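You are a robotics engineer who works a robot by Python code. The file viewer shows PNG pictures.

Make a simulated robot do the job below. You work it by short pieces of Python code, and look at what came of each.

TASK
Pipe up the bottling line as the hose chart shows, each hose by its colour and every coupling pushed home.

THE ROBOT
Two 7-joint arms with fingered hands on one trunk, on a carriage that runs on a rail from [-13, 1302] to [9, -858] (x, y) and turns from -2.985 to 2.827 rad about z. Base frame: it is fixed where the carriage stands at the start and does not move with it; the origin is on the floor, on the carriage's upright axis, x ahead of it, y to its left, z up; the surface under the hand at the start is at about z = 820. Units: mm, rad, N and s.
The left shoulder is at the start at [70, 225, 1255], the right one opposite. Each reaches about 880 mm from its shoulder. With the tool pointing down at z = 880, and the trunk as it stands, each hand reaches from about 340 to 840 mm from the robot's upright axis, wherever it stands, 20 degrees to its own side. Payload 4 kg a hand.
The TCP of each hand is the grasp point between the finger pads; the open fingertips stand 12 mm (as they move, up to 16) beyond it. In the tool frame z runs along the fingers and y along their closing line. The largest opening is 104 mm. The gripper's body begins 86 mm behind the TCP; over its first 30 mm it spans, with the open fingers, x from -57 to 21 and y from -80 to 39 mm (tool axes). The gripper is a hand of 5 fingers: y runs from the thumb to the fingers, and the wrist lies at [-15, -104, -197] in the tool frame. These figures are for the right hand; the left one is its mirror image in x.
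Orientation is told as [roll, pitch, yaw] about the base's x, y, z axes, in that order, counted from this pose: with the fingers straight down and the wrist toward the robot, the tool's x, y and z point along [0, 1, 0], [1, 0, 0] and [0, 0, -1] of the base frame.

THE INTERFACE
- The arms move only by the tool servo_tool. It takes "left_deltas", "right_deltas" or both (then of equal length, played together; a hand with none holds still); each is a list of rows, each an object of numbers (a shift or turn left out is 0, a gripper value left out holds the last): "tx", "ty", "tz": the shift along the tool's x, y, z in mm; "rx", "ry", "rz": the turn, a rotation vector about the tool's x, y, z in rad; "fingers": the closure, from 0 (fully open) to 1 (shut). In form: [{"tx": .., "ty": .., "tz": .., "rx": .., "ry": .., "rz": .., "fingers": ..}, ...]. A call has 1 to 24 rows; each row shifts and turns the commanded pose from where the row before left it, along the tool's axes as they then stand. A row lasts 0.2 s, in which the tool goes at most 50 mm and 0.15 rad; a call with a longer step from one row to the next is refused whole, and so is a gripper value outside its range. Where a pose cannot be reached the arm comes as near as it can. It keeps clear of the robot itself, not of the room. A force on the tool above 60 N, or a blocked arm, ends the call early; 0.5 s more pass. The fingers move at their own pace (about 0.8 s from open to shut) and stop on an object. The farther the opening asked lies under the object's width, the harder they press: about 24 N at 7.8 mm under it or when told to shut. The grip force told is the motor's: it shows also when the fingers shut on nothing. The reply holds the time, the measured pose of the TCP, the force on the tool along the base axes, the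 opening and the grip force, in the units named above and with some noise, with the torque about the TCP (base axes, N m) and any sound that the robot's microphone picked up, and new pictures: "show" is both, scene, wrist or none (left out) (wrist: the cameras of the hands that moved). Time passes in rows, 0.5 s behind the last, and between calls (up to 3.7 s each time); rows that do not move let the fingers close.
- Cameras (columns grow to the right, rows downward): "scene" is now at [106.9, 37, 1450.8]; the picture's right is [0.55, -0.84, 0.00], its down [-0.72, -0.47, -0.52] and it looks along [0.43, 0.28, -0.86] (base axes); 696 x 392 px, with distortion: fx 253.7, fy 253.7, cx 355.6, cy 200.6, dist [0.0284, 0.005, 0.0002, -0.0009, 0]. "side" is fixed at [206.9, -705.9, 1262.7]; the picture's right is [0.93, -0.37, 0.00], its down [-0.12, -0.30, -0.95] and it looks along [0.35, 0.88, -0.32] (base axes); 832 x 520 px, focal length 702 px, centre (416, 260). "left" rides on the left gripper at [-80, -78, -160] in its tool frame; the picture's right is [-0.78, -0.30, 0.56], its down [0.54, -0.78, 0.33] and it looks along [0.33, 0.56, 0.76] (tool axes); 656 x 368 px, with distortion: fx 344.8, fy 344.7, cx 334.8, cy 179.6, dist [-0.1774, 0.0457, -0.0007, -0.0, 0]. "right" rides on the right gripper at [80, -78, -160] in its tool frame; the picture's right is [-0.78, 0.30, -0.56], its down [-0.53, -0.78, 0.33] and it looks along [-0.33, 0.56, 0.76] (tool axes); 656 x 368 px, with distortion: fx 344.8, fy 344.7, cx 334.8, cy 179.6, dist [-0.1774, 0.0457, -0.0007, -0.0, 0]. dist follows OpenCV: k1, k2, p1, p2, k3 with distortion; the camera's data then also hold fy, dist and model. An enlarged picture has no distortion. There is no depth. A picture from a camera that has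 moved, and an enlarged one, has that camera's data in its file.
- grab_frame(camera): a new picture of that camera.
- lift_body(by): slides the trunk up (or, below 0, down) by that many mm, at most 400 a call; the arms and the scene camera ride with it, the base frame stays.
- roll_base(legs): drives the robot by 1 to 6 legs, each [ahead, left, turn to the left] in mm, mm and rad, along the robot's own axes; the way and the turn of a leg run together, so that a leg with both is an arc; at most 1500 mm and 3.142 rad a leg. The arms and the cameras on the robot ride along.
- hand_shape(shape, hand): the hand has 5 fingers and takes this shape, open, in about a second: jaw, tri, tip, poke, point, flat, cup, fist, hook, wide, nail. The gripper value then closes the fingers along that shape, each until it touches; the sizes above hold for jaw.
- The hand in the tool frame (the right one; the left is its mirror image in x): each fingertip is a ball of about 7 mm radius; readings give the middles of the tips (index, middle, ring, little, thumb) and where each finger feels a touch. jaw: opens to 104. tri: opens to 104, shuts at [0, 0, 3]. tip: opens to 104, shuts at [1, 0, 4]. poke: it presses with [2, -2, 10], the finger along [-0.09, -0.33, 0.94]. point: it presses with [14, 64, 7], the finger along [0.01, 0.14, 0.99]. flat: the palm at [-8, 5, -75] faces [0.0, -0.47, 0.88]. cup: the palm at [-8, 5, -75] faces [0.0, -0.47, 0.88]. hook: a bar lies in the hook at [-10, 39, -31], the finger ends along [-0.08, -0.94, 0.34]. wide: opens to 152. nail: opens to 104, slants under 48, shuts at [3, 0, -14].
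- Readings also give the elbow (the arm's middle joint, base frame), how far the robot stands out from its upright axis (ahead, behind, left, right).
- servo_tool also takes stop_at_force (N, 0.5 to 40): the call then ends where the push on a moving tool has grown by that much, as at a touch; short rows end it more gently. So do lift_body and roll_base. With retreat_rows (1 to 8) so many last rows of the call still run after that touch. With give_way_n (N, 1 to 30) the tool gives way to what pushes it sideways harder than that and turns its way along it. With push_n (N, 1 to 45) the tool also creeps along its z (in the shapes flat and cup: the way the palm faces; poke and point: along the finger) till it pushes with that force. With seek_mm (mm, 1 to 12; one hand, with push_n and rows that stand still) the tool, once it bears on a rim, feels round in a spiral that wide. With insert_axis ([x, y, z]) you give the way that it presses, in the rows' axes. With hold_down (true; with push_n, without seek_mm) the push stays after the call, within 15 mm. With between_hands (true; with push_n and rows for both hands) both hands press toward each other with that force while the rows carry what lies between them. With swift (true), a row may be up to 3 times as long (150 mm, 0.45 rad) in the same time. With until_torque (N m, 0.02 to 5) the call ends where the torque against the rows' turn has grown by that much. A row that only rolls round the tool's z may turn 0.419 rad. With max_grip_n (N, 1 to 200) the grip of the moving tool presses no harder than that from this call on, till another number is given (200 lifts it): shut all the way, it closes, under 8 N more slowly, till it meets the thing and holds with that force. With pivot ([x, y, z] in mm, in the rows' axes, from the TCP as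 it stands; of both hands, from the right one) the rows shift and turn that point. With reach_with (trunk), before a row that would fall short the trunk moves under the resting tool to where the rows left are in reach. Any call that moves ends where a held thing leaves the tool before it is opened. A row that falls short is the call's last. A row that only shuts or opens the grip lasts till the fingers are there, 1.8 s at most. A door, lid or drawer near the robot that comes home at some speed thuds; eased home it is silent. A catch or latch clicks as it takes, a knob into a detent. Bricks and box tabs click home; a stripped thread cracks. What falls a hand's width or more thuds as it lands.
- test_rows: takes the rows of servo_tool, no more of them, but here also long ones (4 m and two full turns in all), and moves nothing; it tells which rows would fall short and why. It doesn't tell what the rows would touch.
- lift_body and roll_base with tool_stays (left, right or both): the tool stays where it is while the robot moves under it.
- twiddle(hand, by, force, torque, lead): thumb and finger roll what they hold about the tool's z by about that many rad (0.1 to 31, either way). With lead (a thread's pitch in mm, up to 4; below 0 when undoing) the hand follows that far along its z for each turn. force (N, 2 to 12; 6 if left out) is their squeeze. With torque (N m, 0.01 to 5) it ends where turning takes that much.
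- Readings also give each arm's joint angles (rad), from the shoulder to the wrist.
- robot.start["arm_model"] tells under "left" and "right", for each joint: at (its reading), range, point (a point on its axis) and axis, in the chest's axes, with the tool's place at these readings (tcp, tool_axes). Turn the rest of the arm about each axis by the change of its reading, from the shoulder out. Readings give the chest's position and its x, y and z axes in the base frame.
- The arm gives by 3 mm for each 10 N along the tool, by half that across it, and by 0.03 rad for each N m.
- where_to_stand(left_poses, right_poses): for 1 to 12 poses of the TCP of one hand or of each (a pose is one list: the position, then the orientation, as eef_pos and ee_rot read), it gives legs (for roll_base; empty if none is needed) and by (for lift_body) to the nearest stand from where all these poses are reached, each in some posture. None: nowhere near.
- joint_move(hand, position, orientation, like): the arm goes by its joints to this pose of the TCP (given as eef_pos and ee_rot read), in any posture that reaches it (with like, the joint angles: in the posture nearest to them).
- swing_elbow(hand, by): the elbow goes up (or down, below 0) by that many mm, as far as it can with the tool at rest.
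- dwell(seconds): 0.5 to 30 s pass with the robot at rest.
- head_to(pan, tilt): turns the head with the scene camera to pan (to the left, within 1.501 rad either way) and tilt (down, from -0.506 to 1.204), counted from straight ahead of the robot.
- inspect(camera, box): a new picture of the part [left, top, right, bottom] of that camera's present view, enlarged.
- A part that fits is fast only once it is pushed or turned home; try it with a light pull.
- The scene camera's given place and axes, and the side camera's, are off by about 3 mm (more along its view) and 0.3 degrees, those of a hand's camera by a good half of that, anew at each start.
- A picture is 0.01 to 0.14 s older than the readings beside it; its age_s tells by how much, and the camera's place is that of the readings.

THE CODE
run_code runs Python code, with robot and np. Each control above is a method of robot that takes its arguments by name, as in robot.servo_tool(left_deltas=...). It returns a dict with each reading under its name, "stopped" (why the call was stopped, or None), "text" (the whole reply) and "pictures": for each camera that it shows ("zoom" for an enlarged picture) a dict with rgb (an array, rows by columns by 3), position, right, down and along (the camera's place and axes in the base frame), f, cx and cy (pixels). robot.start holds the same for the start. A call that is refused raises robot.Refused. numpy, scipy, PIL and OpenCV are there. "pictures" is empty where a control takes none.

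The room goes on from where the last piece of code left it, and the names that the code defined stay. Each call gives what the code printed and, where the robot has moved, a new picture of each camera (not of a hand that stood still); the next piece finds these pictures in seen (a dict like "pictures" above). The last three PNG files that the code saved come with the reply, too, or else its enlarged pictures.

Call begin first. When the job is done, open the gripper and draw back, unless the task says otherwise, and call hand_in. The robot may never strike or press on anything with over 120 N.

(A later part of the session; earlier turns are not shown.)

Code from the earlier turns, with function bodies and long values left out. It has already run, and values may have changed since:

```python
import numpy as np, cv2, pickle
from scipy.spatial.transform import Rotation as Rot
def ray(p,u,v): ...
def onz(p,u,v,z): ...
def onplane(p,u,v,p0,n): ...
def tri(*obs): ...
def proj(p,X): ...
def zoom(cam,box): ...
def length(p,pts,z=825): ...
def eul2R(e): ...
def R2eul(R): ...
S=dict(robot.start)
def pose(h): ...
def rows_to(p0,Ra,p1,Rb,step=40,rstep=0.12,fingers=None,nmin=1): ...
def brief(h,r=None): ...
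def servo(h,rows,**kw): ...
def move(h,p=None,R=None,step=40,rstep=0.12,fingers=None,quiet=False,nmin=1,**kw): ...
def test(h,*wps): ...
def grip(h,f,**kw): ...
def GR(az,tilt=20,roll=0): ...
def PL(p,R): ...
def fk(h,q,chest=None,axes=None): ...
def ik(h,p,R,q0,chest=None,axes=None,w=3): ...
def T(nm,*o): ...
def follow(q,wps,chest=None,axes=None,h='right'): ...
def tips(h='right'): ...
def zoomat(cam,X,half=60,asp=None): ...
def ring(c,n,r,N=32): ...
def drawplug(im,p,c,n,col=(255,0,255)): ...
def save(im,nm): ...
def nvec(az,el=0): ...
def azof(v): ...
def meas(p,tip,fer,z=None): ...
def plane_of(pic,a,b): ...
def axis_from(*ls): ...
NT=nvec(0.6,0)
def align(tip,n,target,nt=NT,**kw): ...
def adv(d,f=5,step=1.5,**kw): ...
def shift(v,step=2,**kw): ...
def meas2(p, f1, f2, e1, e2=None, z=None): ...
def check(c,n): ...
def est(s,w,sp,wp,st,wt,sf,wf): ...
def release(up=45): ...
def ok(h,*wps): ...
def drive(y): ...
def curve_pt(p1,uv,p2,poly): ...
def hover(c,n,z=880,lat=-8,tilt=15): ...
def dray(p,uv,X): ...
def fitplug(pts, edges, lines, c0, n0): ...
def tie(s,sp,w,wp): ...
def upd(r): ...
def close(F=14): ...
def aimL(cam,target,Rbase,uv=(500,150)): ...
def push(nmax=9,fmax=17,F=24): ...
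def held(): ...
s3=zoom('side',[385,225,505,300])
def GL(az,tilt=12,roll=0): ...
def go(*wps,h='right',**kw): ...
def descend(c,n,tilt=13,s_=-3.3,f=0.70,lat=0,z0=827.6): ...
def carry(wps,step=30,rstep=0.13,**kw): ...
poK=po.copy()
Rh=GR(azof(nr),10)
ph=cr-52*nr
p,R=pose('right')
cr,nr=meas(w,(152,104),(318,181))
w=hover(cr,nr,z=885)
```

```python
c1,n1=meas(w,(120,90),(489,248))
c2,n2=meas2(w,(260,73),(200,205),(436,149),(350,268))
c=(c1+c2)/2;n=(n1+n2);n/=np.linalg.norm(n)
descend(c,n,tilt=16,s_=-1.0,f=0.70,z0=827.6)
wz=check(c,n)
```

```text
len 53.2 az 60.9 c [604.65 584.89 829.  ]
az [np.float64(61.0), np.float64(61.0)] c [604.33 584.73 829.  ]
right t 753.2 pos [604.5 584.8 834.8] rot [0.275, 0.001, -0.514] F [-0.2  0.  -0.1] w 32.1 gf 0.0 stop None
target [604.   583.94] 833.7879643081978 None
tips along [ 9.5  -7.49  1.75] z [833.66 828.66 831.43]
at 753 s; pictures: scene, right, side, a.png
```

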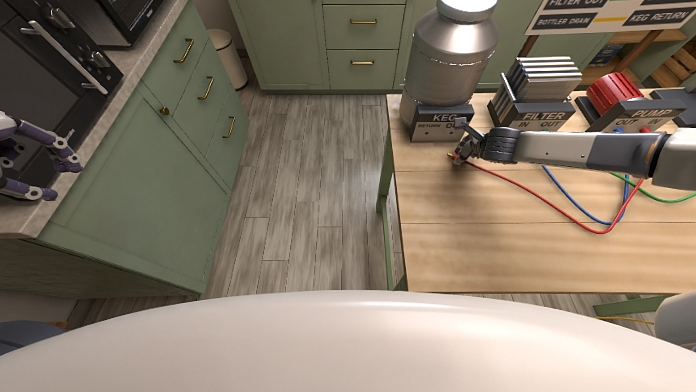

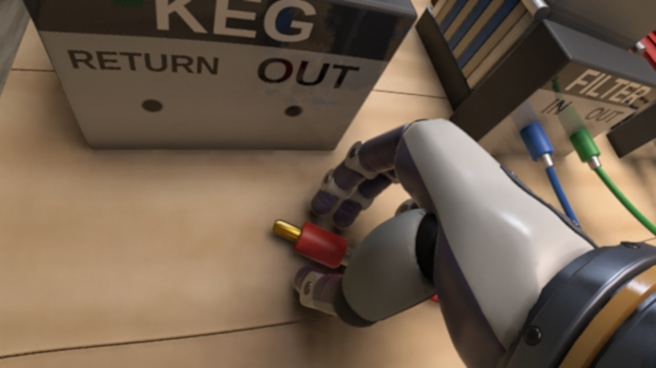

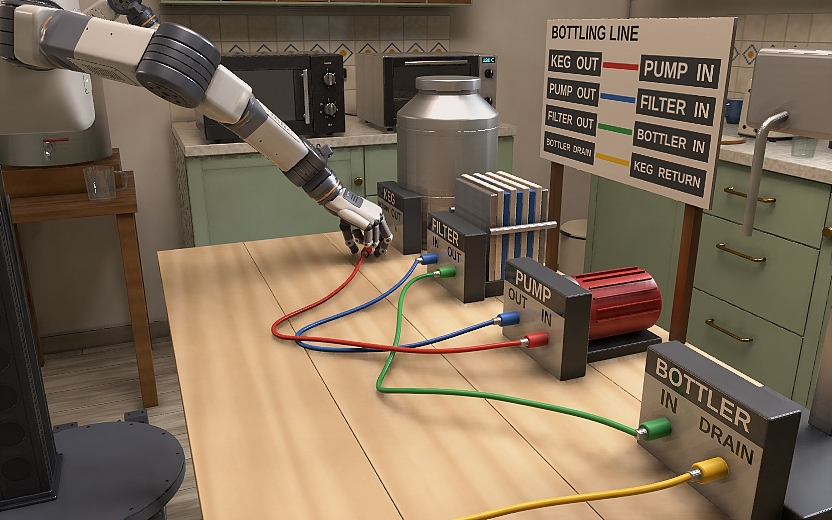

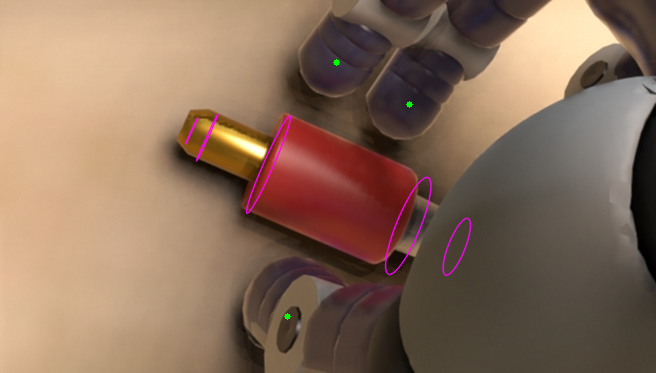

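```python
shift([0,0,-1.0])
grip('right',1.0,max_grip_n=8);grip('right',1.0,max_grip_n=24);brief('right');print(S.get('right_touch'));held()
p,R=pose('right');zT=p[2]
KR=GR(-2.5,16,-10)
pT=np.array([606,598,zT+1.0]);RT=GR(-2.5,16,0)
carry([(pT,RT)],step=15,rstep=0.145)
w0=zoom('right',[200,160,360,270])
carry([([616,599,870],KR)],step=15)
t1=S['time_s'];P1=pose('right');s1=zoom('side',[330,190,450,265]);w1=zoom('right',[200,160,360,270]);print(S.get('right_touch'),S.get('right_moment'))
servo('right',[{}]*4);brief('right')
t2=S['time_s'];P2=pose('right');s2_=zoom('side',[330,190,450,265]);w2=zoom('right',[200,160,360,270]);print(S.get('right_touch'),S.get('right_moment'))
carry([(pT+np.array([0,0,0.5]),RT)],step=15)
save(np.vstack([s1['rgb'][150:400,100:600],s2_['rgb'][150:400,100:600]]),'a.png')
save(np.vstack([w0['rgb'],w1['rgb'],w2['rgb']]),'b.png');print(t1,t2,S.get('right_touch'))
```

```text
right t 754.1 pos [605.2 585.2 834.1] rot [0.273, -0.004, -0.515] F [ 0.2 -0.3  2.8] w 32.4 gf 0.1 stop None
right t 756.2 pos [604.9 584.4 833. ] rot [0.276, -0.002, -0.515] F [0.6 0.8 4. ] w 11.1 gf 23.9 stop None
[[10.6, 7.0, 5.4], [-10.3, 9.7, 4.1], None, None, [0.5, -11.0, 3.6]]
right t 758.2 pos [605.4 596.7 835.7] rot [0.278, -0.005, -1.606] F [ 1.4 -0.8  3.6] w 9.6 gf 23.9 stop None
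right t 759.3 pos [615.  601.7 867.6] rot [0.283, -0.174, -1.621] F [ 0.2 -0.3  0.2] w 9.6 gf 17.0 stop None
[[8.6, 6.0, 4.2], [-8.2, 8.3, 2.9], None, None, [-0.6, -10.3, 4.1]] [0.05, -0.04, 0.07]
right t 760.5 pos [615.1 601.6 867.5] rot [0.283, -0.172, -1.621] F [ 0.   0.1 -0.6] w 10.2 gf 16.5 stop None
[[7.7, 7.4, 5.5], [-8.9, 8.3, 2.9], None, None, [-0.3, -10.5, 3.9]] [-0.03, -0.01, 0.03]
right t 762.1 pos [607.  597.8 834.8] rot [0.283, 0.001, -1.611] F [ 0.  -1.1  2.3] w 10.1 gf 18.8 stop None
759.3 760.5 [[8.1, 7.2, 6.4], [-9.6, 8.2, 4.0], None, None, [0.9, -10.9, 4.7]]
at 762 s; pictures: scene, right, side, a.png, b.png
```

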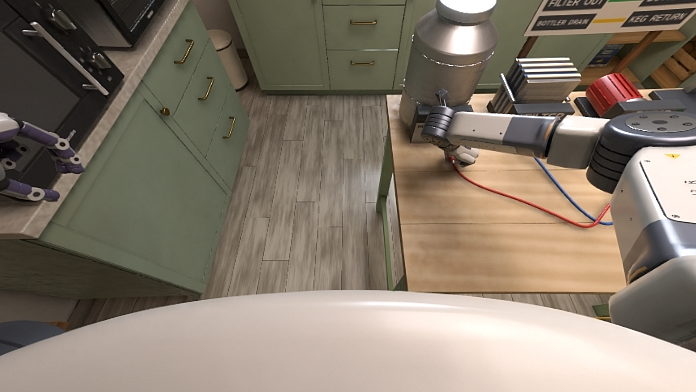

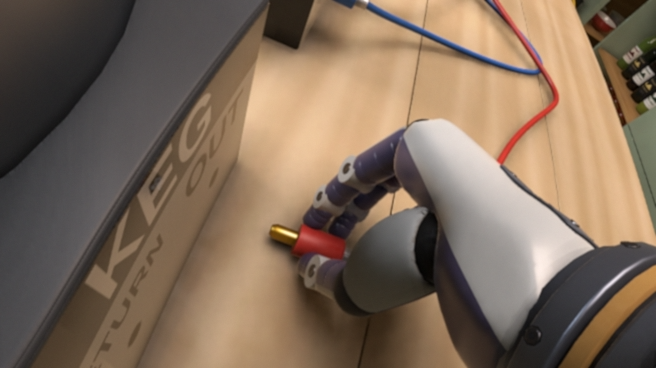

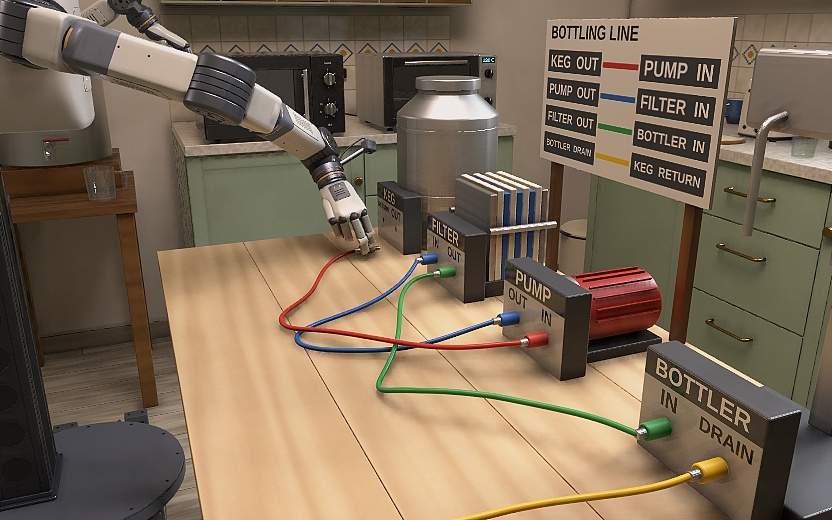

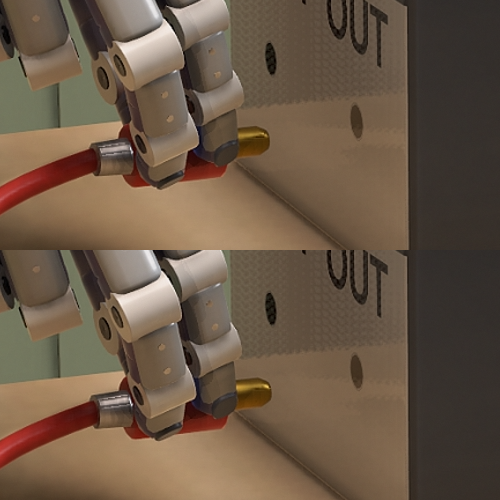

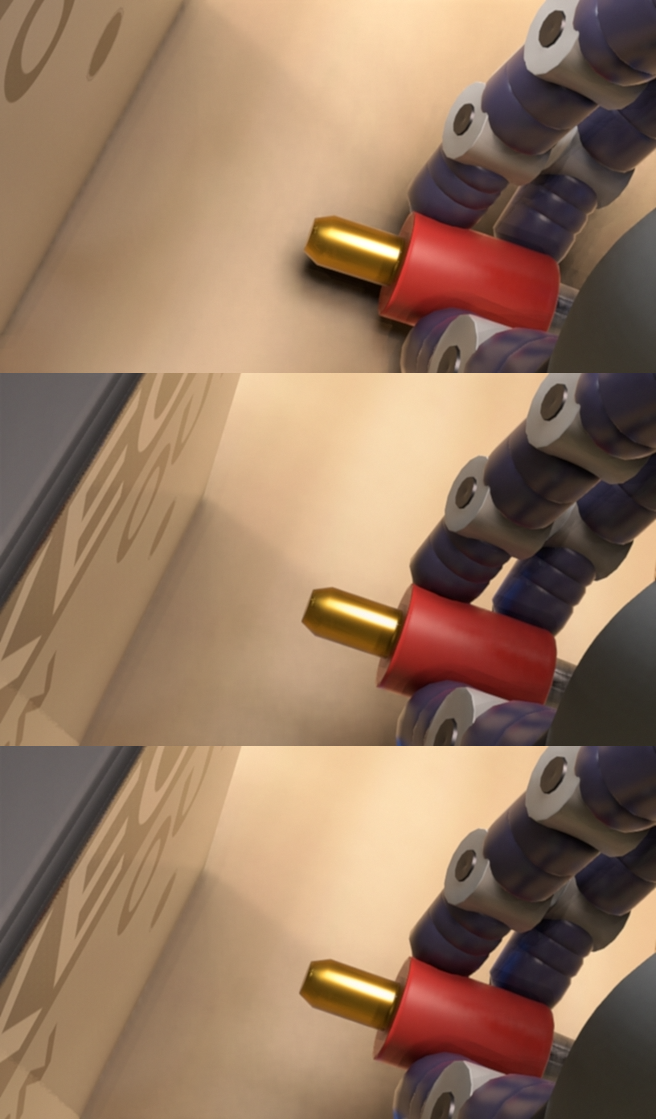

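```python
sT,po=tie(s2_,(457,271),w2,(161,170))
print('diff',po-poK)
p,R=P2
tip,n=fitplug([(w2,(306,230),0),(w2,(391.5,261.5),15),(sT,(195,311),53),(sT,(370,291),0)],[(w2,(425,215),9.4),(w2,(545,257),9.4),(w2,(382,317),9.4),(w2,(410,326),9.4),(sT,(240,338),9.4),(sT,(322,328),9.4)],[],p+33*NT,NT)
tip_t=R.T@(tip-p);n_t=R.T@n;print(tip_t,n_t,'gap',po-tip)
dS=np.array(sT['position'])-np.array(s2_['position'])
def match(ref,uv,box,img,guess,rad=45):
    l,t,r_,b_=[int(v) for v in (uv[0]+box[0],uv[1]+box[1],uv[0]+box[2],uv[1]+box[3])]
    tp=ref[t:b_,l:r_].astype(np.float32)
    L=max(int(guess[0]+box[0]-rad),0);Tt=max(int(guess[1]+box[1]-rad),0)
    sub=img[Tt:Tt+(b_-t)+2*rad,L:L+(r_-l)+2*rad].astype(np.float32)
    def ft(a): 
        sm=a.sum(2,keepdims=True)+30;return np.concatenate([a/sm*3,a.mean(2,keepdims=True)/400],2).astype(np.float32)
    m=cv2.matchTemplate(ft(sub),ft(tp),cv2.TM_CCOEFF_NORMED);_,v,_,loc=cv2.minMaxLoc(m)
    return np.array([uv[0]+L+loc[0]-l,uv[1]+Tt+loc[1]-t],float),v
REF=dict(s=s2_['rgb'].copy(),w=w2['rgb'].copy())
def auto(s,w,P):
    p,R=P;s=dict(s);s['position']=np.array(s['position'])+dS
    t0=p+R@tip_t;n0=R@n_t
    a,va=match(REF['w'],(306,230),(-14,-26,45,32),w['rgb'],(306,230))
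    b_,vb=match(REF['w'],(391.5,261.5),(-35,-58,40,60),w['rgb'],(391.5,261.5))
    c_,vc=match(REF['s'],(370,291),(-26,-19,9,21),s['rgb'],proj(s,t0[None]).ravel(),25)
    d_,vd=match(REF['s'],(195,311),(-25,-24,42,24),s['rgb'],proj(s,(t0-53*n0)[None]).ravel(),25)
    print(a,b_,c_,d_,np.round([va,vb,vc,vd],2))
    return a,b_,c_,d_,min(va,vb,vc,vd),s
o=auto(s1,w1,P1);o=auto(s2_,w2,P2)
def autofit(s,w,P):
    a,b_,c_,d_,v,s=auto(s,w,P)
    t,n=fitplug([(w,a,0),(w,b_,15),(s,d_,53),(s,c_,0)],[],[],P[0]+P[1]@tip_t,NT)
    return t,n,v
t,n,v=autofit(s1,w1,P1);print(P1[1].T@(t-P1[0]))
t,n,v=autofit(s2_,w2,P2);print(P2[1].T@(t-P2[0]))
```

```text
shift [-4.19  1.13 -1.24] port [673.   600.92 863.64]
diff [-1.37  3.01 -0.97]
fit [645.93 599.71 860.8    0.99  -0.09] res [-1.34 -0.07  0.08 -0.74 -0.02  0.11  1.52 -0.37  0.27  0.58 -0.17  0.1  -0.04  0.52 -0.07 -0.25  0.02 -0.16]
[27.8  -0.81 15.02] [ 0.96 -0.07  0.27] gap [27.07  1.22  2.84]
[308. 231.] [393.5 262.5] [368. 289.] [196. 308.] [1.   0.99 0.98 0.95]
[306. 230.] [391.5 261.5] [370. 291.] [195. 311.] [1. 1. 1. 1.]
[308. 231.] [393.5 262.5] [368. 289.] [196. 308.] [1.   0.99 0.98 0.95]
fit [645.79 599.99 861.36  -0.97   0.42] res [-0.97 -0.03  0.05 -0.43  0.43 -0.22  0.5  -0.13  0.06  0.91 -0.28  0.1 ]
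[27.88 -0.92 14.53]
[306. 230.] [391.5 261.5] [370. 291.] [195. 311.] [1. 1. 1. 1.]
fit [646.14 599.54 860.81  -2.68   1.11] res [-1.14 -0.2   0.16 -0.54  0.67 -0.35  0.87 -0.22  0.11  0.81 -0.25  0.08]
[28.   -0.65 15.1 ]
at 762 s; pictures: none, as the robot has not moved
```

```python
held()
grip('right',1.0,max_grip_n=13);shift([0,0,-1.0]);servo('right',[{}]*4);brief('right');print(S.get('right_touch'));held()
grip('right',1.0,max_grip_n=19);held()
def laydown():
    p,R=pose('right')
    carry([(p+np.array([-14,0,0]),R),(pT+np.array([0,0,0.5]),RT)],step=15)
carry([([615.5,601.5,871.5],KR)],step=15)
P=pose('right');s=zoom('side',[330,190,450,265]);w=zoom('right',[200,160,360,270])
a,b_,c_,d_,v,_s=auto(s,w,P)
pw,vp=match(REF['w'],(161,170),(-45,-60,35,35),w['rgb'],(161,170),50);print('port px',pw,vp)
sT,po=tie(s,(457,271),w,tuple(pw))
tip,n=fitplug([(w,a,0),(w,b_,15),(sT,d_,53),(sT,c_,0)],[],[],P[0]+P[1]@tip_t,NT)
gap=po-tip;print('gap',gap,'tip_t',P[1].T@(tip-P[0]))
good=v>0.8 and vp>0.7 and np.abs(gap[1:]).max()<6 and 20<gap[0]<34 and abs(n[2])<0.1
if good:
    d=gap-4*NT+np.array([0,0,0.4]);shift(d,step=8);held()
    print('moved',pose('right')[0]-P[0],'wanted',d)
    r=adv(11,f=6,step=2.2);held()
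    if r['stopped'] and S['right_contact_force'][0]<-4.5:
        s3=zoom('side',[330,190,450,265]);laydown();print('blocked, laid down')
    else:
        for i in range(4):
            Fc=np.array(S['right_contact_force']);side=np.array([0,Fc[1],Fc[2]]);side=0.35*side if np.linalg.norm(side)>1.5 else 0*side
            shift(3*NT+side,step=1.5,stop_at_force=8);held()
            if S['stopped'] or S['right_contact_force'][0]<-10: break
        s3=zoom('side',[330,190,450,265])
else:
    s3=s;laydown();print('not good, laid down')
save(np.vstack([s['rgb'][150:400,100:600],s3['rgb'][150:400,100:600]]),'a.png');save(w['rgb'],'b.png')
```

```text
right t 763.2 pos [607.  597.8 835. ] rot [0.28, 0.0, -1.612] F [0.8 0.3 2.9] w 10.7 gf 13.0 stop None
right t 764.1 pos [607.1 597.9 835. ] rot [0.28, 0.0, -1.612] F [ 0.2 -0.8  4.3] w 11.1 gf 13.1 stop None
[[7.1, 5.7, 5.4], [-9.7, 8.7, 3.8], None, None, [-0.1, -11.6, 3.8]]
right t 766.4 pos [615.  600.8 870.8] rot [0.279, -0.17, -1.613] F [ 0.5 -0.5 -0.1] w 10.5 gf 13.3 stop None
[304. 244.] [389.5 273.5] [364. 284.] [194. 313.] [0.98 0.96 0.97 0.89]
port px [153. 180.] 0.9619773030281067
shift [-4.1   1.12 -1.19] port [673.32 601.52 863.49]
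fit [645.17 601.44 862.57   1.15   3.03] res [-1.06 -0.15  0.13 -0.51  0.6  -0.3   0.65 -0.16  0.11  0.92 -0.29  0.06]
gap [28.14  0.08  0.92] tip_t [26.81 -3.28 15.78]
STOPPED stopped in row 1 (right hand): the held thing left the tool; the commanded pose is now the measured one
right t 767.6 pos [614.9 600.9 871.1] rot [0.279, -0.17, -1.613] F [ 1.   0.4 -0.3] w 0.0 gf 16.6 stop stopped in row 1 (right hand): the held thing left the tool; the commanded pose is now the measured one
Traceback (most recent call last):
  File "code154", line 16, in <module>
    d=gap-4*NT+np.array([0,0,0.4]);shift(d,step=8);held()
                                                   ~~~~^^
  File "code80", line 4, in held
    if S['right_gripper_width']<3 or t is None or t[4] is None or (S.get('stopped') and 'right hand): the held thing left' in S['stopped']): raise RuntimeError('plug lost')
                                                                                                                                             ^^^^^^^^^^^^^^^^^^^^^^^^^^^^^^^
RuntimeError: plug lost
at 768 s; pictures: scene, right, side, 935_zoom.png, 936_zoom.png
```

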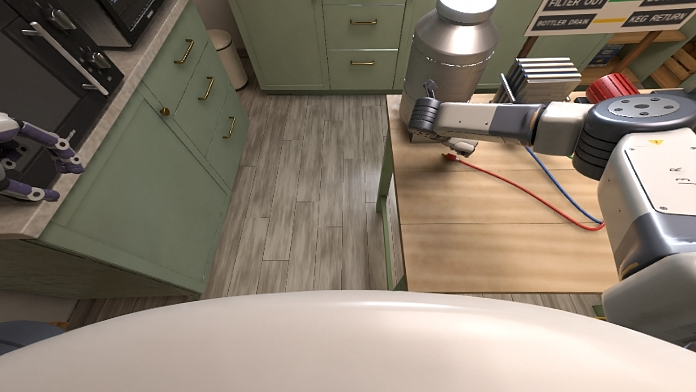

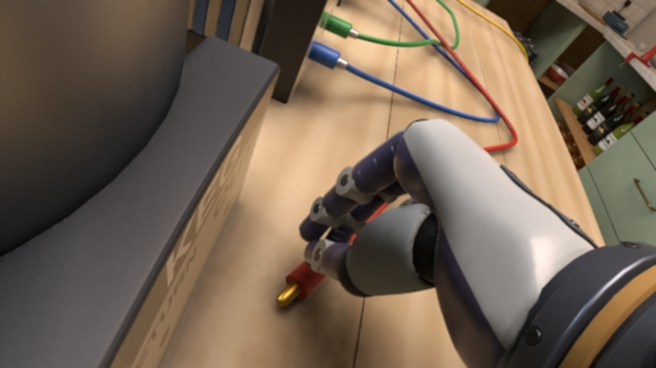

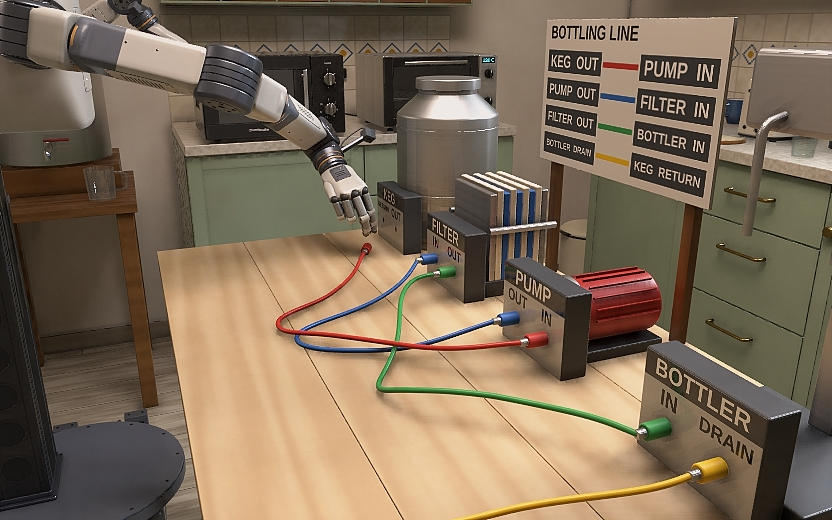

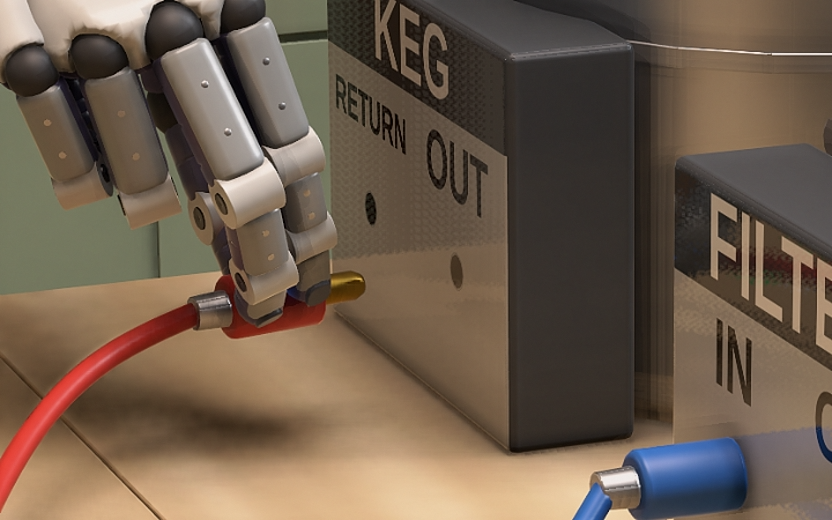

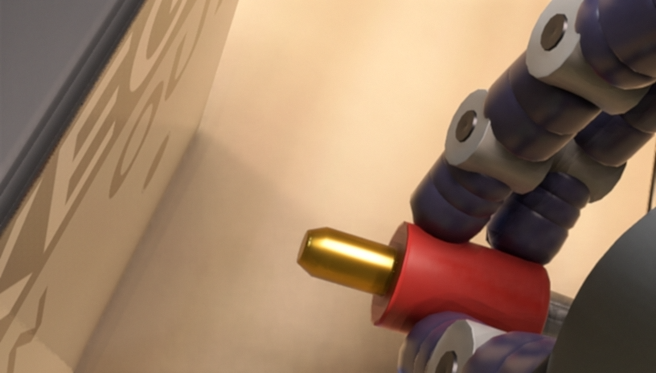

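```python
p,R=pose('right')
go((p+np.array([-10,0,15]),R),step=15)
grip('right',0.4);grip('right',0.70)
KR=GR(-2.5,14,-13)
ims=[];DRY=[]
for q,Q in (([600,601,871],KR),([612,601,871],KR),([600,601,871],GR(0.6,14,-22))):
    go((q,Q),step=10);servo('right',[{}]*2)
    ww=zoomat('right',np.array([673.5,600,864]),30);DRY.append((ww,pose('right')));ims.append(ww['rgb'])
save(np.vstack(ims),'a.png')
sK=zoom('side',[330,190,450,265])
```

```text
right t 768.5 pos [604.7 599.6 887.9] rot [0.28, -0.17, -1.615] F [-0.2  0.3 -0.6] w 0.0 gf 19.3 stop None
right t 771.8 pos [599.6 601.6 869.7] rot [0.248, -0.229, -1.617] F [0.  0.  0.3] w 32.9 gf 0.0 stop None
right t 773.0 pos [612.7 600.5 871.1] rot [0.239, -0.227, -1.614] F [0.2 0.5 0.5] w 32.9 gf 0.1 stop None
right t 774.4 pos [599.6 600.8 871.5] rot [0.243, -0.38, -1.561] F [0.3 0.1 0.3] w 32.9 gf 0.2 stop None
at 775 s; pictures: scene, right, side, a.png
```

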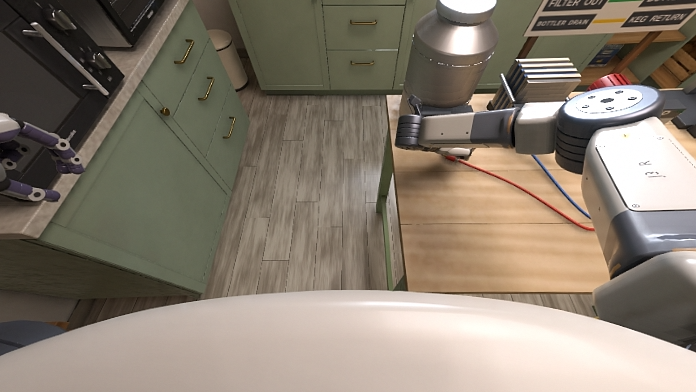

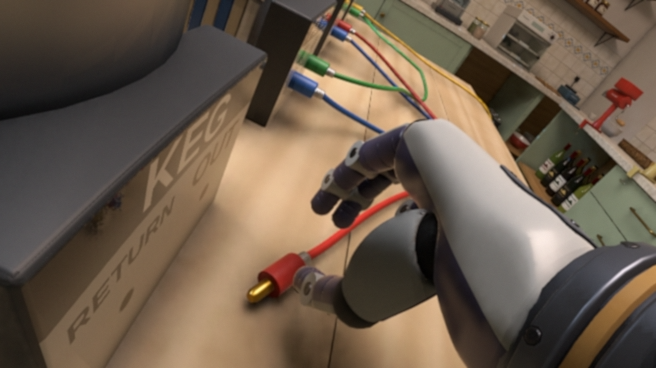

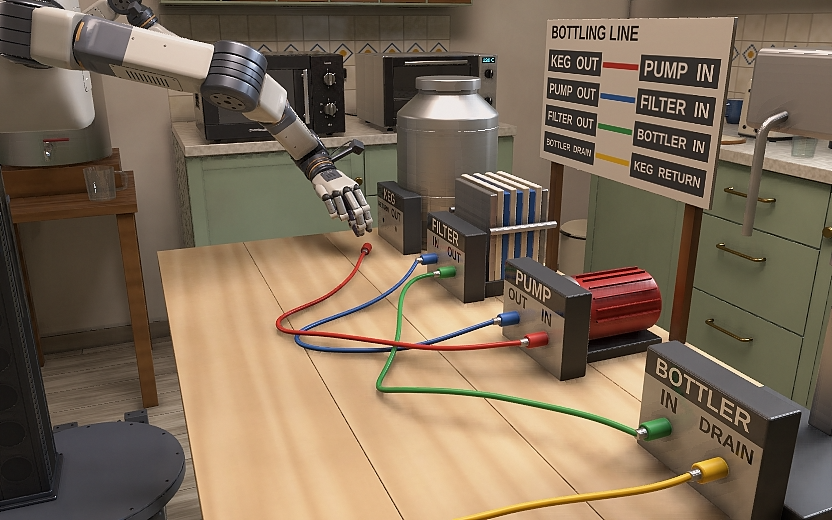

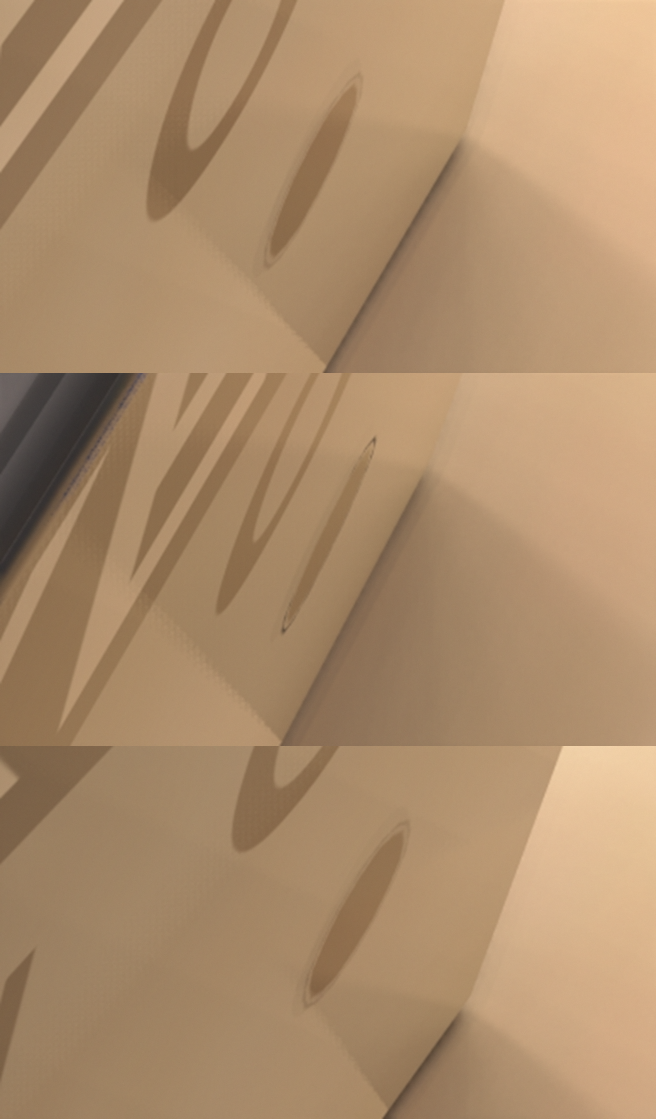

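```python
for (ww,PP),uv in zip(DRY,((313,171),(329,162),(357,166))): tie(sK,(457,271),ww,uv)
go(([612,601,871],KR),step=10);servo('right',[{}]*2)
wD=zoom('right',[200,160,360,270]);save(wD['rgb'],'b.png');print(proj(wD,np.array([[673.5,600,864.]])))
cr,nr=meas(seen['right'],(250,299),(303,257))
p,R=pose('right');go((p+np.array([-10,0,15]),R),step=15)
w=hover(cr,nr,z=885)
save(w['rgb'],'a.png')
```

```text
shift [-2.46  0.61 -0.92] port [674.57 599.95 864.08]
shift [-2.33  0.63 -0.7 ] port [674.46 599.28 864.52]
shift [-3.1   0.67 -1.47] port [673.25 598.11 864.12]
right t 775.7 pos [612.3 601.5 870.6] rot [0.245, -0.228, -1.613] F [ 0.3 -0.2  0.4] w 32.9 gf 0.1 stop None
[139.37 148.32]
len 51.8 az 64.4 c [611.38 599.3  829.  ]
right t 776.9 pos [601.5 600.7 885.6] rot [0.247, -0.229, -1.613] F [0.1 0.4 0.1] w 32.9 gf 0.1 stop None
right t 779.5 pos [600.6 595.4 884.7] rot [0.267, 0.004, -0.444] F [-0.5  0.5 -0.8] w 32.9 gf 0.0 stop None
at 780 s; pictures: scene, right, side, b.png, a.png
```

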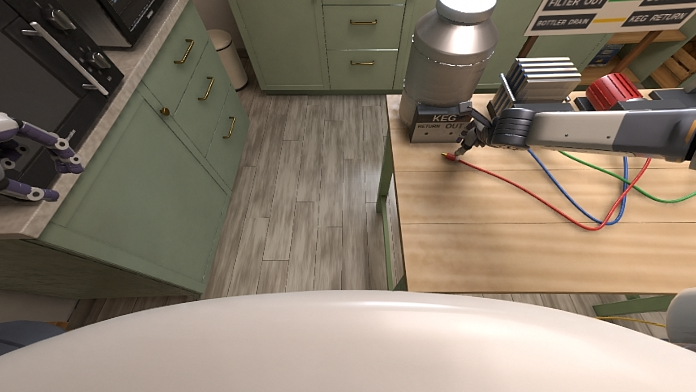

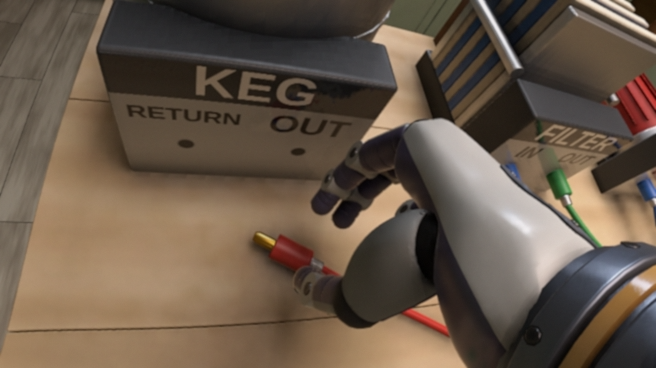

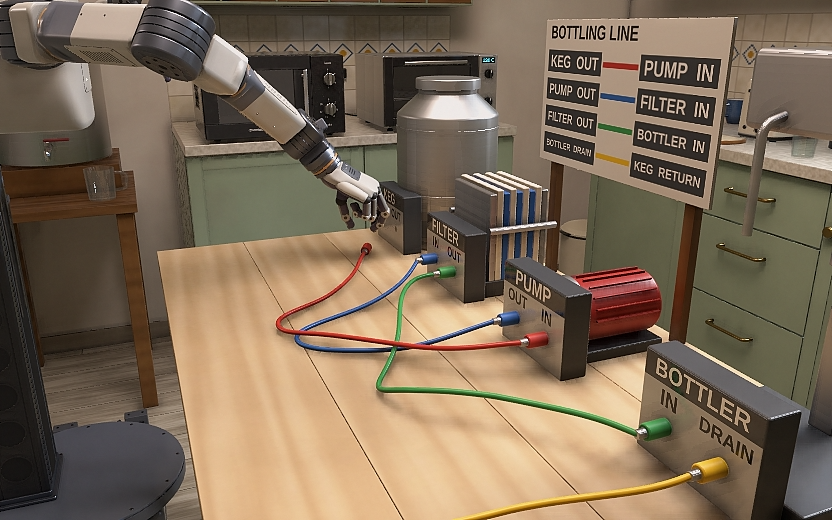

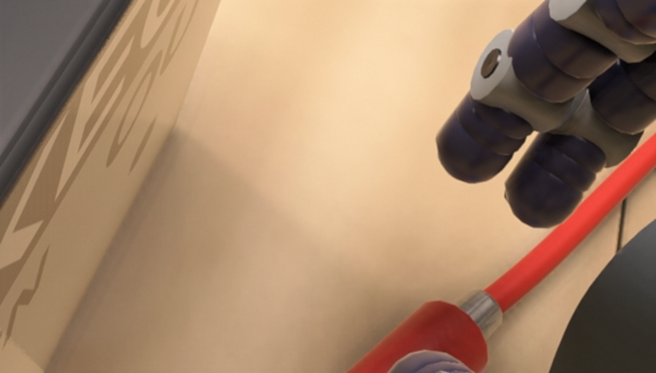

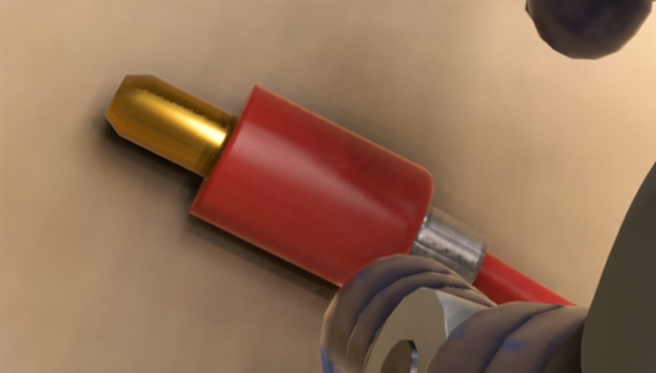

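```python
c1,n1=meas(w,(115,95),(475,268))
c2,n2=meas2(w,(256,85),(191,212),(426,168),(335,282))
c=(c1+c2)/2;n=(n1+n2);n/=np.linalg.norm(n)
descend(c,n,tilt=14,s_=-1.0,f=0.70,z0=827.3)
wz=check(c,n)
im=cv2.resize(wD['rgb'][95:195,93:193],None,fx=5,fy=5,interpolation=cv2.INTER_CUBIC);cv2.circle(im,(252,252),3,(255,0,0),-1);save(im,'b.png')
```

```text
len 52.9 az 62.6 c [609.93 601.51 829.  ]
az [np.float64(62.5), np.float64(62.1)] c [609.45 601.13 829.  ]
right t 782.8 pos [609.1 599.7 835. ] rot [0.248, -0.002, -0.488] F [ 0.2 -0.1  1.5] w 32.9 gf 0.2 stop None
target [609.23 600.44] 833.2375190177011 [None, [-12.2, 21.1, 12.7], None, None, None]
tips along [ 8.04 -9.9  -0.69] z [833.01 828.47 832.38]
at 783 s; pictures: scene, right, side, a.png, b.png
```

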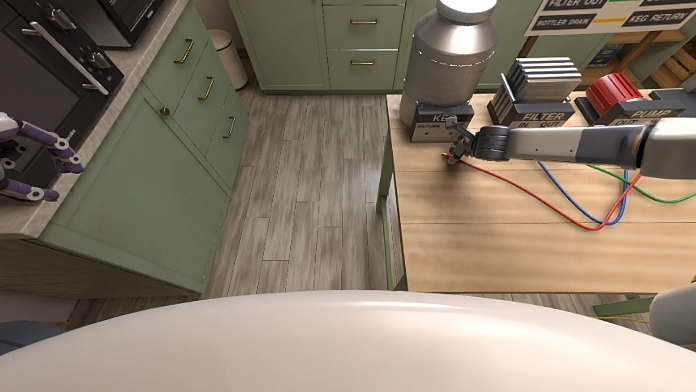

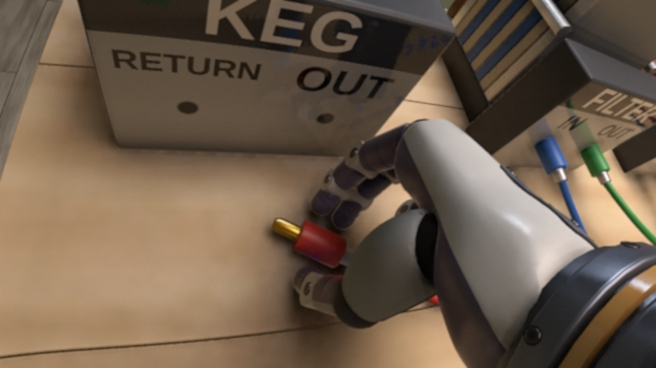

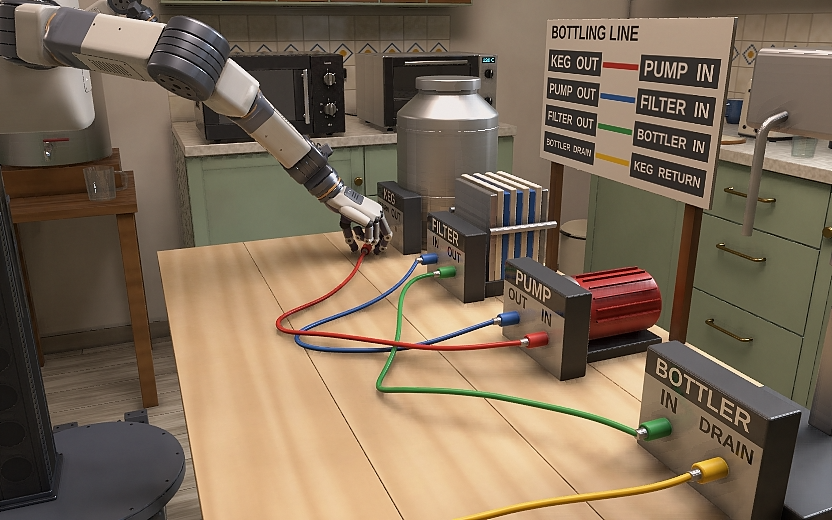

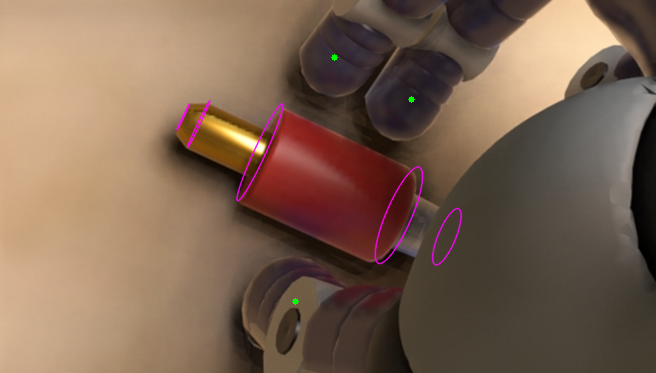

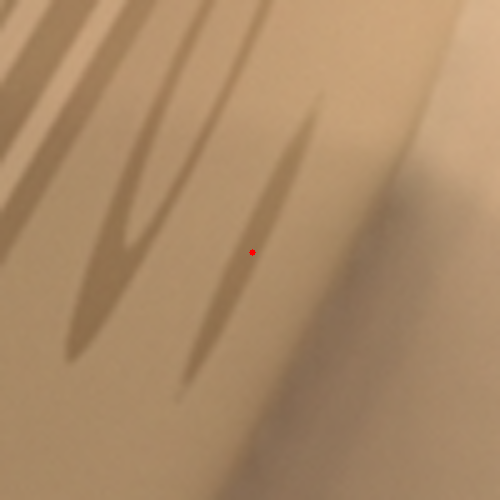

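```python
def camclr():
    p,R=pose('right');cam=p+R@np.array([80,-78,-160]);return np.hypot(cam[0]-808,cam[1]-640)-108
p,R=pose('right');zT=p[2]
pT=np.array([600,598,zT+0.5]);RT=GR(10,14,0)
shift(np.array([0,0,-0.5])+0.3*n)
grip('right',1.0,max_grip_n=8);grip('right',1.0,max_grip_n=16);brief('right');print(S.get('right_touch'));held()
p,R=pose('right')
rows=rows_to(p,R,p+np.array([0,0,10]),R,step=15,rstep=0.15)+rows_to(p+np.array([0,0,10]),R,np.array([613,600.5,871.]),KR,step=15,rstep=0.149)
print(len(rows));servo('right',rows);brief('right');held()
P=pose('right');s=zoom('side',[330,190,450,265]);w=zoom('right',[200,160,360,270])
a,b_,c_,d_,v,_s=auto(s,w,P)
pw,vp=match(wD['rgb'],(142.5,144.2),(-45,-60,35,35),w['rgb'],(142.5,144.2),50);print('port px',pw,vp)
sT,po=tie(s,(457,271),w,tuple(pw))
tip,n=fitplug([(w,a,0),(w,b_,15),(sT,d_,53),(sT,c_,0)],[],[],P[0]+P[1]@tip_t,NT)
gap=po-tip;print('gap',gap,'tip_t',P[1].T@(tip-P[0]),S.get('right_touch'))
good=v>0.75 and vp>0.7 and np.abs(gap[1:]).max()<7 and 20<gap[0]<38 and abs(n[2])<0.12
try:
  if good:
    d=gap-4*NT;shift(d,step=14);held()
    e=d-(pose('right')[0]-P[0]);print('track err',e)
    e[0]=0;e=np.clip(0.7*e,-1.5,1.5)
    Rr=pose('right')[1];t0=Rr.T@(e+1.0*NT);t1=Rr.T@(2.5*NT)
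    r=servo('right',[dict(tx=t0[0],ty=t0[1],tz=t0[2])]+[dict(tx=t1[0],ty=t1[1],tz=t1[2])]*4,stop_at_force=6);brief('right');print(S.get('right_touch'));held()
    if r['stopped'] and S['right_contact_force'][0]<-4.5:
        s3=zoom('side',[330,190,450,265]);laydown();print('blocked, laid down')
    else:
        for i in range(4):
            if camclr()<25: break
            Fc=np.array(S['right_contact_force']);side=np.array([0,Fc[1],Fc[2]]);side=0.35*side if np.linalg.norm(side)>1.5 else 0*side
            shift(3*NT+side,step=1.5,stop_at_force=8);held()
            if S['stopped'] or S['right_contact_force'][0]<-10: break
        s3=zoom('side',[330,190,450,265]);print('clr',camclr())
  else:
    s3=s;laydown();print('not good, laid down')
except RuntimeError as ex:
    print(ex);s3=zoom('side',[330,190,450,265])
save(np.vstack([s['rgb'][150:400,100:600],s3['rgb'][150:400,100:600]]),'a.png');save(w['rgb'],'b.png')
```

```text
right t 783.2 pos [609.3 599.7 834.8] rot [0.245, 0.0, -0.487] F [1.3 0.  3.4] w 32.8 gf 0.0 stop None
right t 785.2 pos [609.3 599.2 834.5] rot [0.243, 0.002, -0.487] F [1.5 0.4 3.1] w 13.7 gf 15.4 stop None
[[8.0, 8.2, 5.1], [-10.4, 7.7, 5.6], None, None, [0.3, -11.2, 3.0]]
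9
right t 787.5 pos [612.1 601.4 868.7] rot [0.247, -0.228, -1.618] F [-0.5 -0.5 -1.3] w 12.4 gf 11.4 stop None
[306. 220.] [393.5 255.5] [362. 282.] [186. 308.] [0.98 0.91 0.98 0.94]
port px [149.5 144.2] 0.8415952324867249
shift [-3.42  0.92 -1.03] port [673.32 599.47 864.22]
fit [643.96 600.6  863.6   -1.64   2.67] res [-0.84 -0.26  0.25  0.32  0.39 -0.33  0.56 -0.13  0.12 -0.04  0.   -0.04]
gap [29.36 -1.14  0.62] tip_t [29.72 -1.84 12.45] [[7.9, 6.1, 4.6], [-9.0, 7.9, 4.8], None, None, [-0.1, -11.3, 2.6]]
right t 788.9 pos [637.2 600.6 869.4] rot [0.241, -0.226, -1.618] F [-0.5  0.5 -0.5] w 13.5 gf 11.3 stop None
track err [ 0.26 -0.38 -0.08]
right t 790.5 pos [648.3 599.2 868.8] rot [0.239, -0.226, -1.618] F [-3.2 -0.6 -1. ] w 13.5 gf 16.1 stop None
[[7.4, 6.4, 4.5], [-9.1, 6.4, 4.6], None, None, [-0.1, -10.8, 3.7]]
right t 791.2 pos [648.6 599.5 868.6] rot [0.239, -0.227, -1.619] F [-6.7 -2.1  1.1] w 13.1 gf 16.0 stop None
right t 792.3 pos [650.1 597.5 870.6] rot [0.24, -0.226, -1.616] F [-8.  -0.4  1.5] w 13.2 gf 16.1 stop None
right t 793.1 pos [653.1 598.6 870.1] rot [0.24, -0.226, -1.616] F [-9.4  0.8  1.2] w 12.9 gf 15.7 stop None
clr 23.409269826197033
at 793 s; pictures: scene, right, side, a.png, b.png
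```

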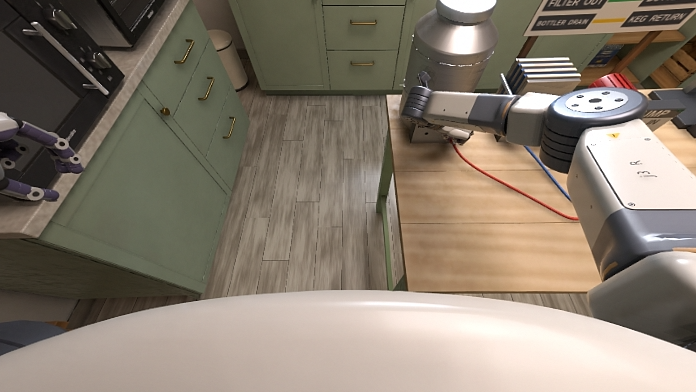

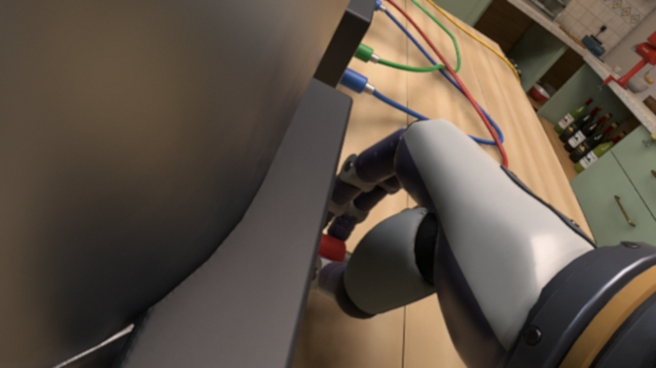

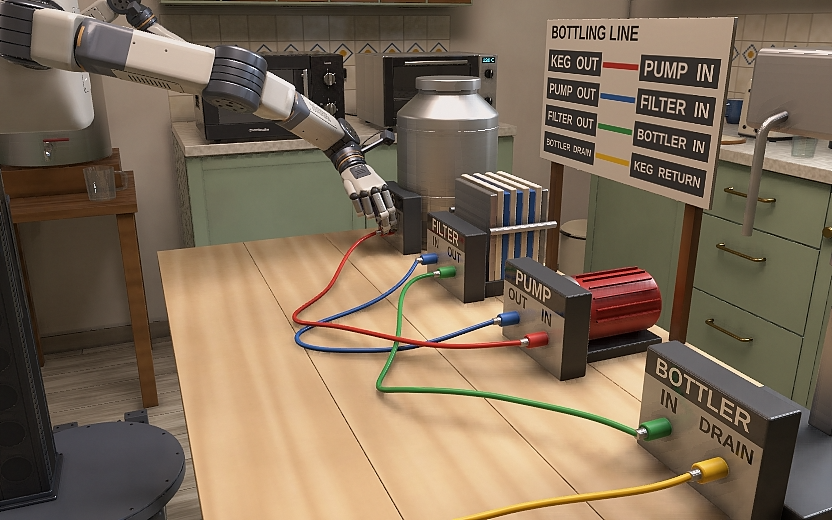

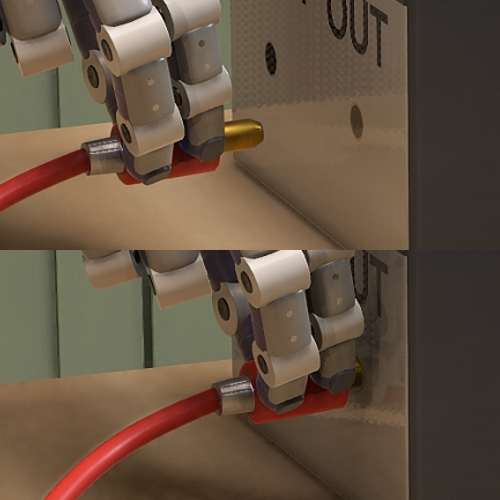

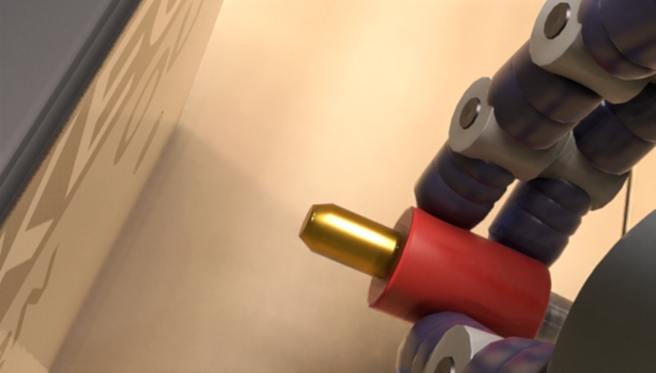

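```python
poK=po.copy()
shift(-4.5*NT)
grip('right',0.68);brief('right')
s=zoom('side',[330,190,450,265]);save(s['rgb'],'b.png')
R2=GR(0.6,16,-22)
cg=poK-(14+4.5)*NT
up_=Rot.from_rotvec(NT*np.radians(-22)).apply([0,0,1.])
pt=cg-7.5*NT+4.5*up_
move('right',pt,R2,step=3,rstep=0.05,stop_at_force=4)
print(S['stopped'],camclr())
tp=tips();print('along',(tp[[0,1,4]]-cg)@NT,'up',(tp[[0,1,4]]-cg)@up_,'lat',(tp[[0,1,4]]-cg)@np.cross(up_,NT))
s=zoom('side',[330,190,450,265]);save(s['rgb'],'a.png');w=zoom('right',[255,185,385,300]);save(drawplug(w['rgb'].copy(),w,cg,NT),'c.png')
```

```text
right t 794.0 pos [652.8 598.1 871.3] rot [0.242, -0.226, -1.614] F [-3.4  0.1  2. ] w 12.9 gf 15.8 stop None
right t 795.9 pos [653.  599.2 869.4] rot [0.244, -0.226, -1.616] F [ 0.1 -0.8 -0.8] w 34.5 gf 0.1 stop None
right t 797.4 pos [646.9 600.6 868.8] rot [0.279, -0.382, -1.563] F [-0.5  0.7  0.2] w 34.5 gf 0.0 stop None
None 54.74089119393125
along [  0.85 -15.66  -7.65] up [ 2.25 -1.11  1.96] lat [-23.63 -24.98  25.3 ]
at 797 s; pictures: scene, right, side, b.png, a.png, c.png
```

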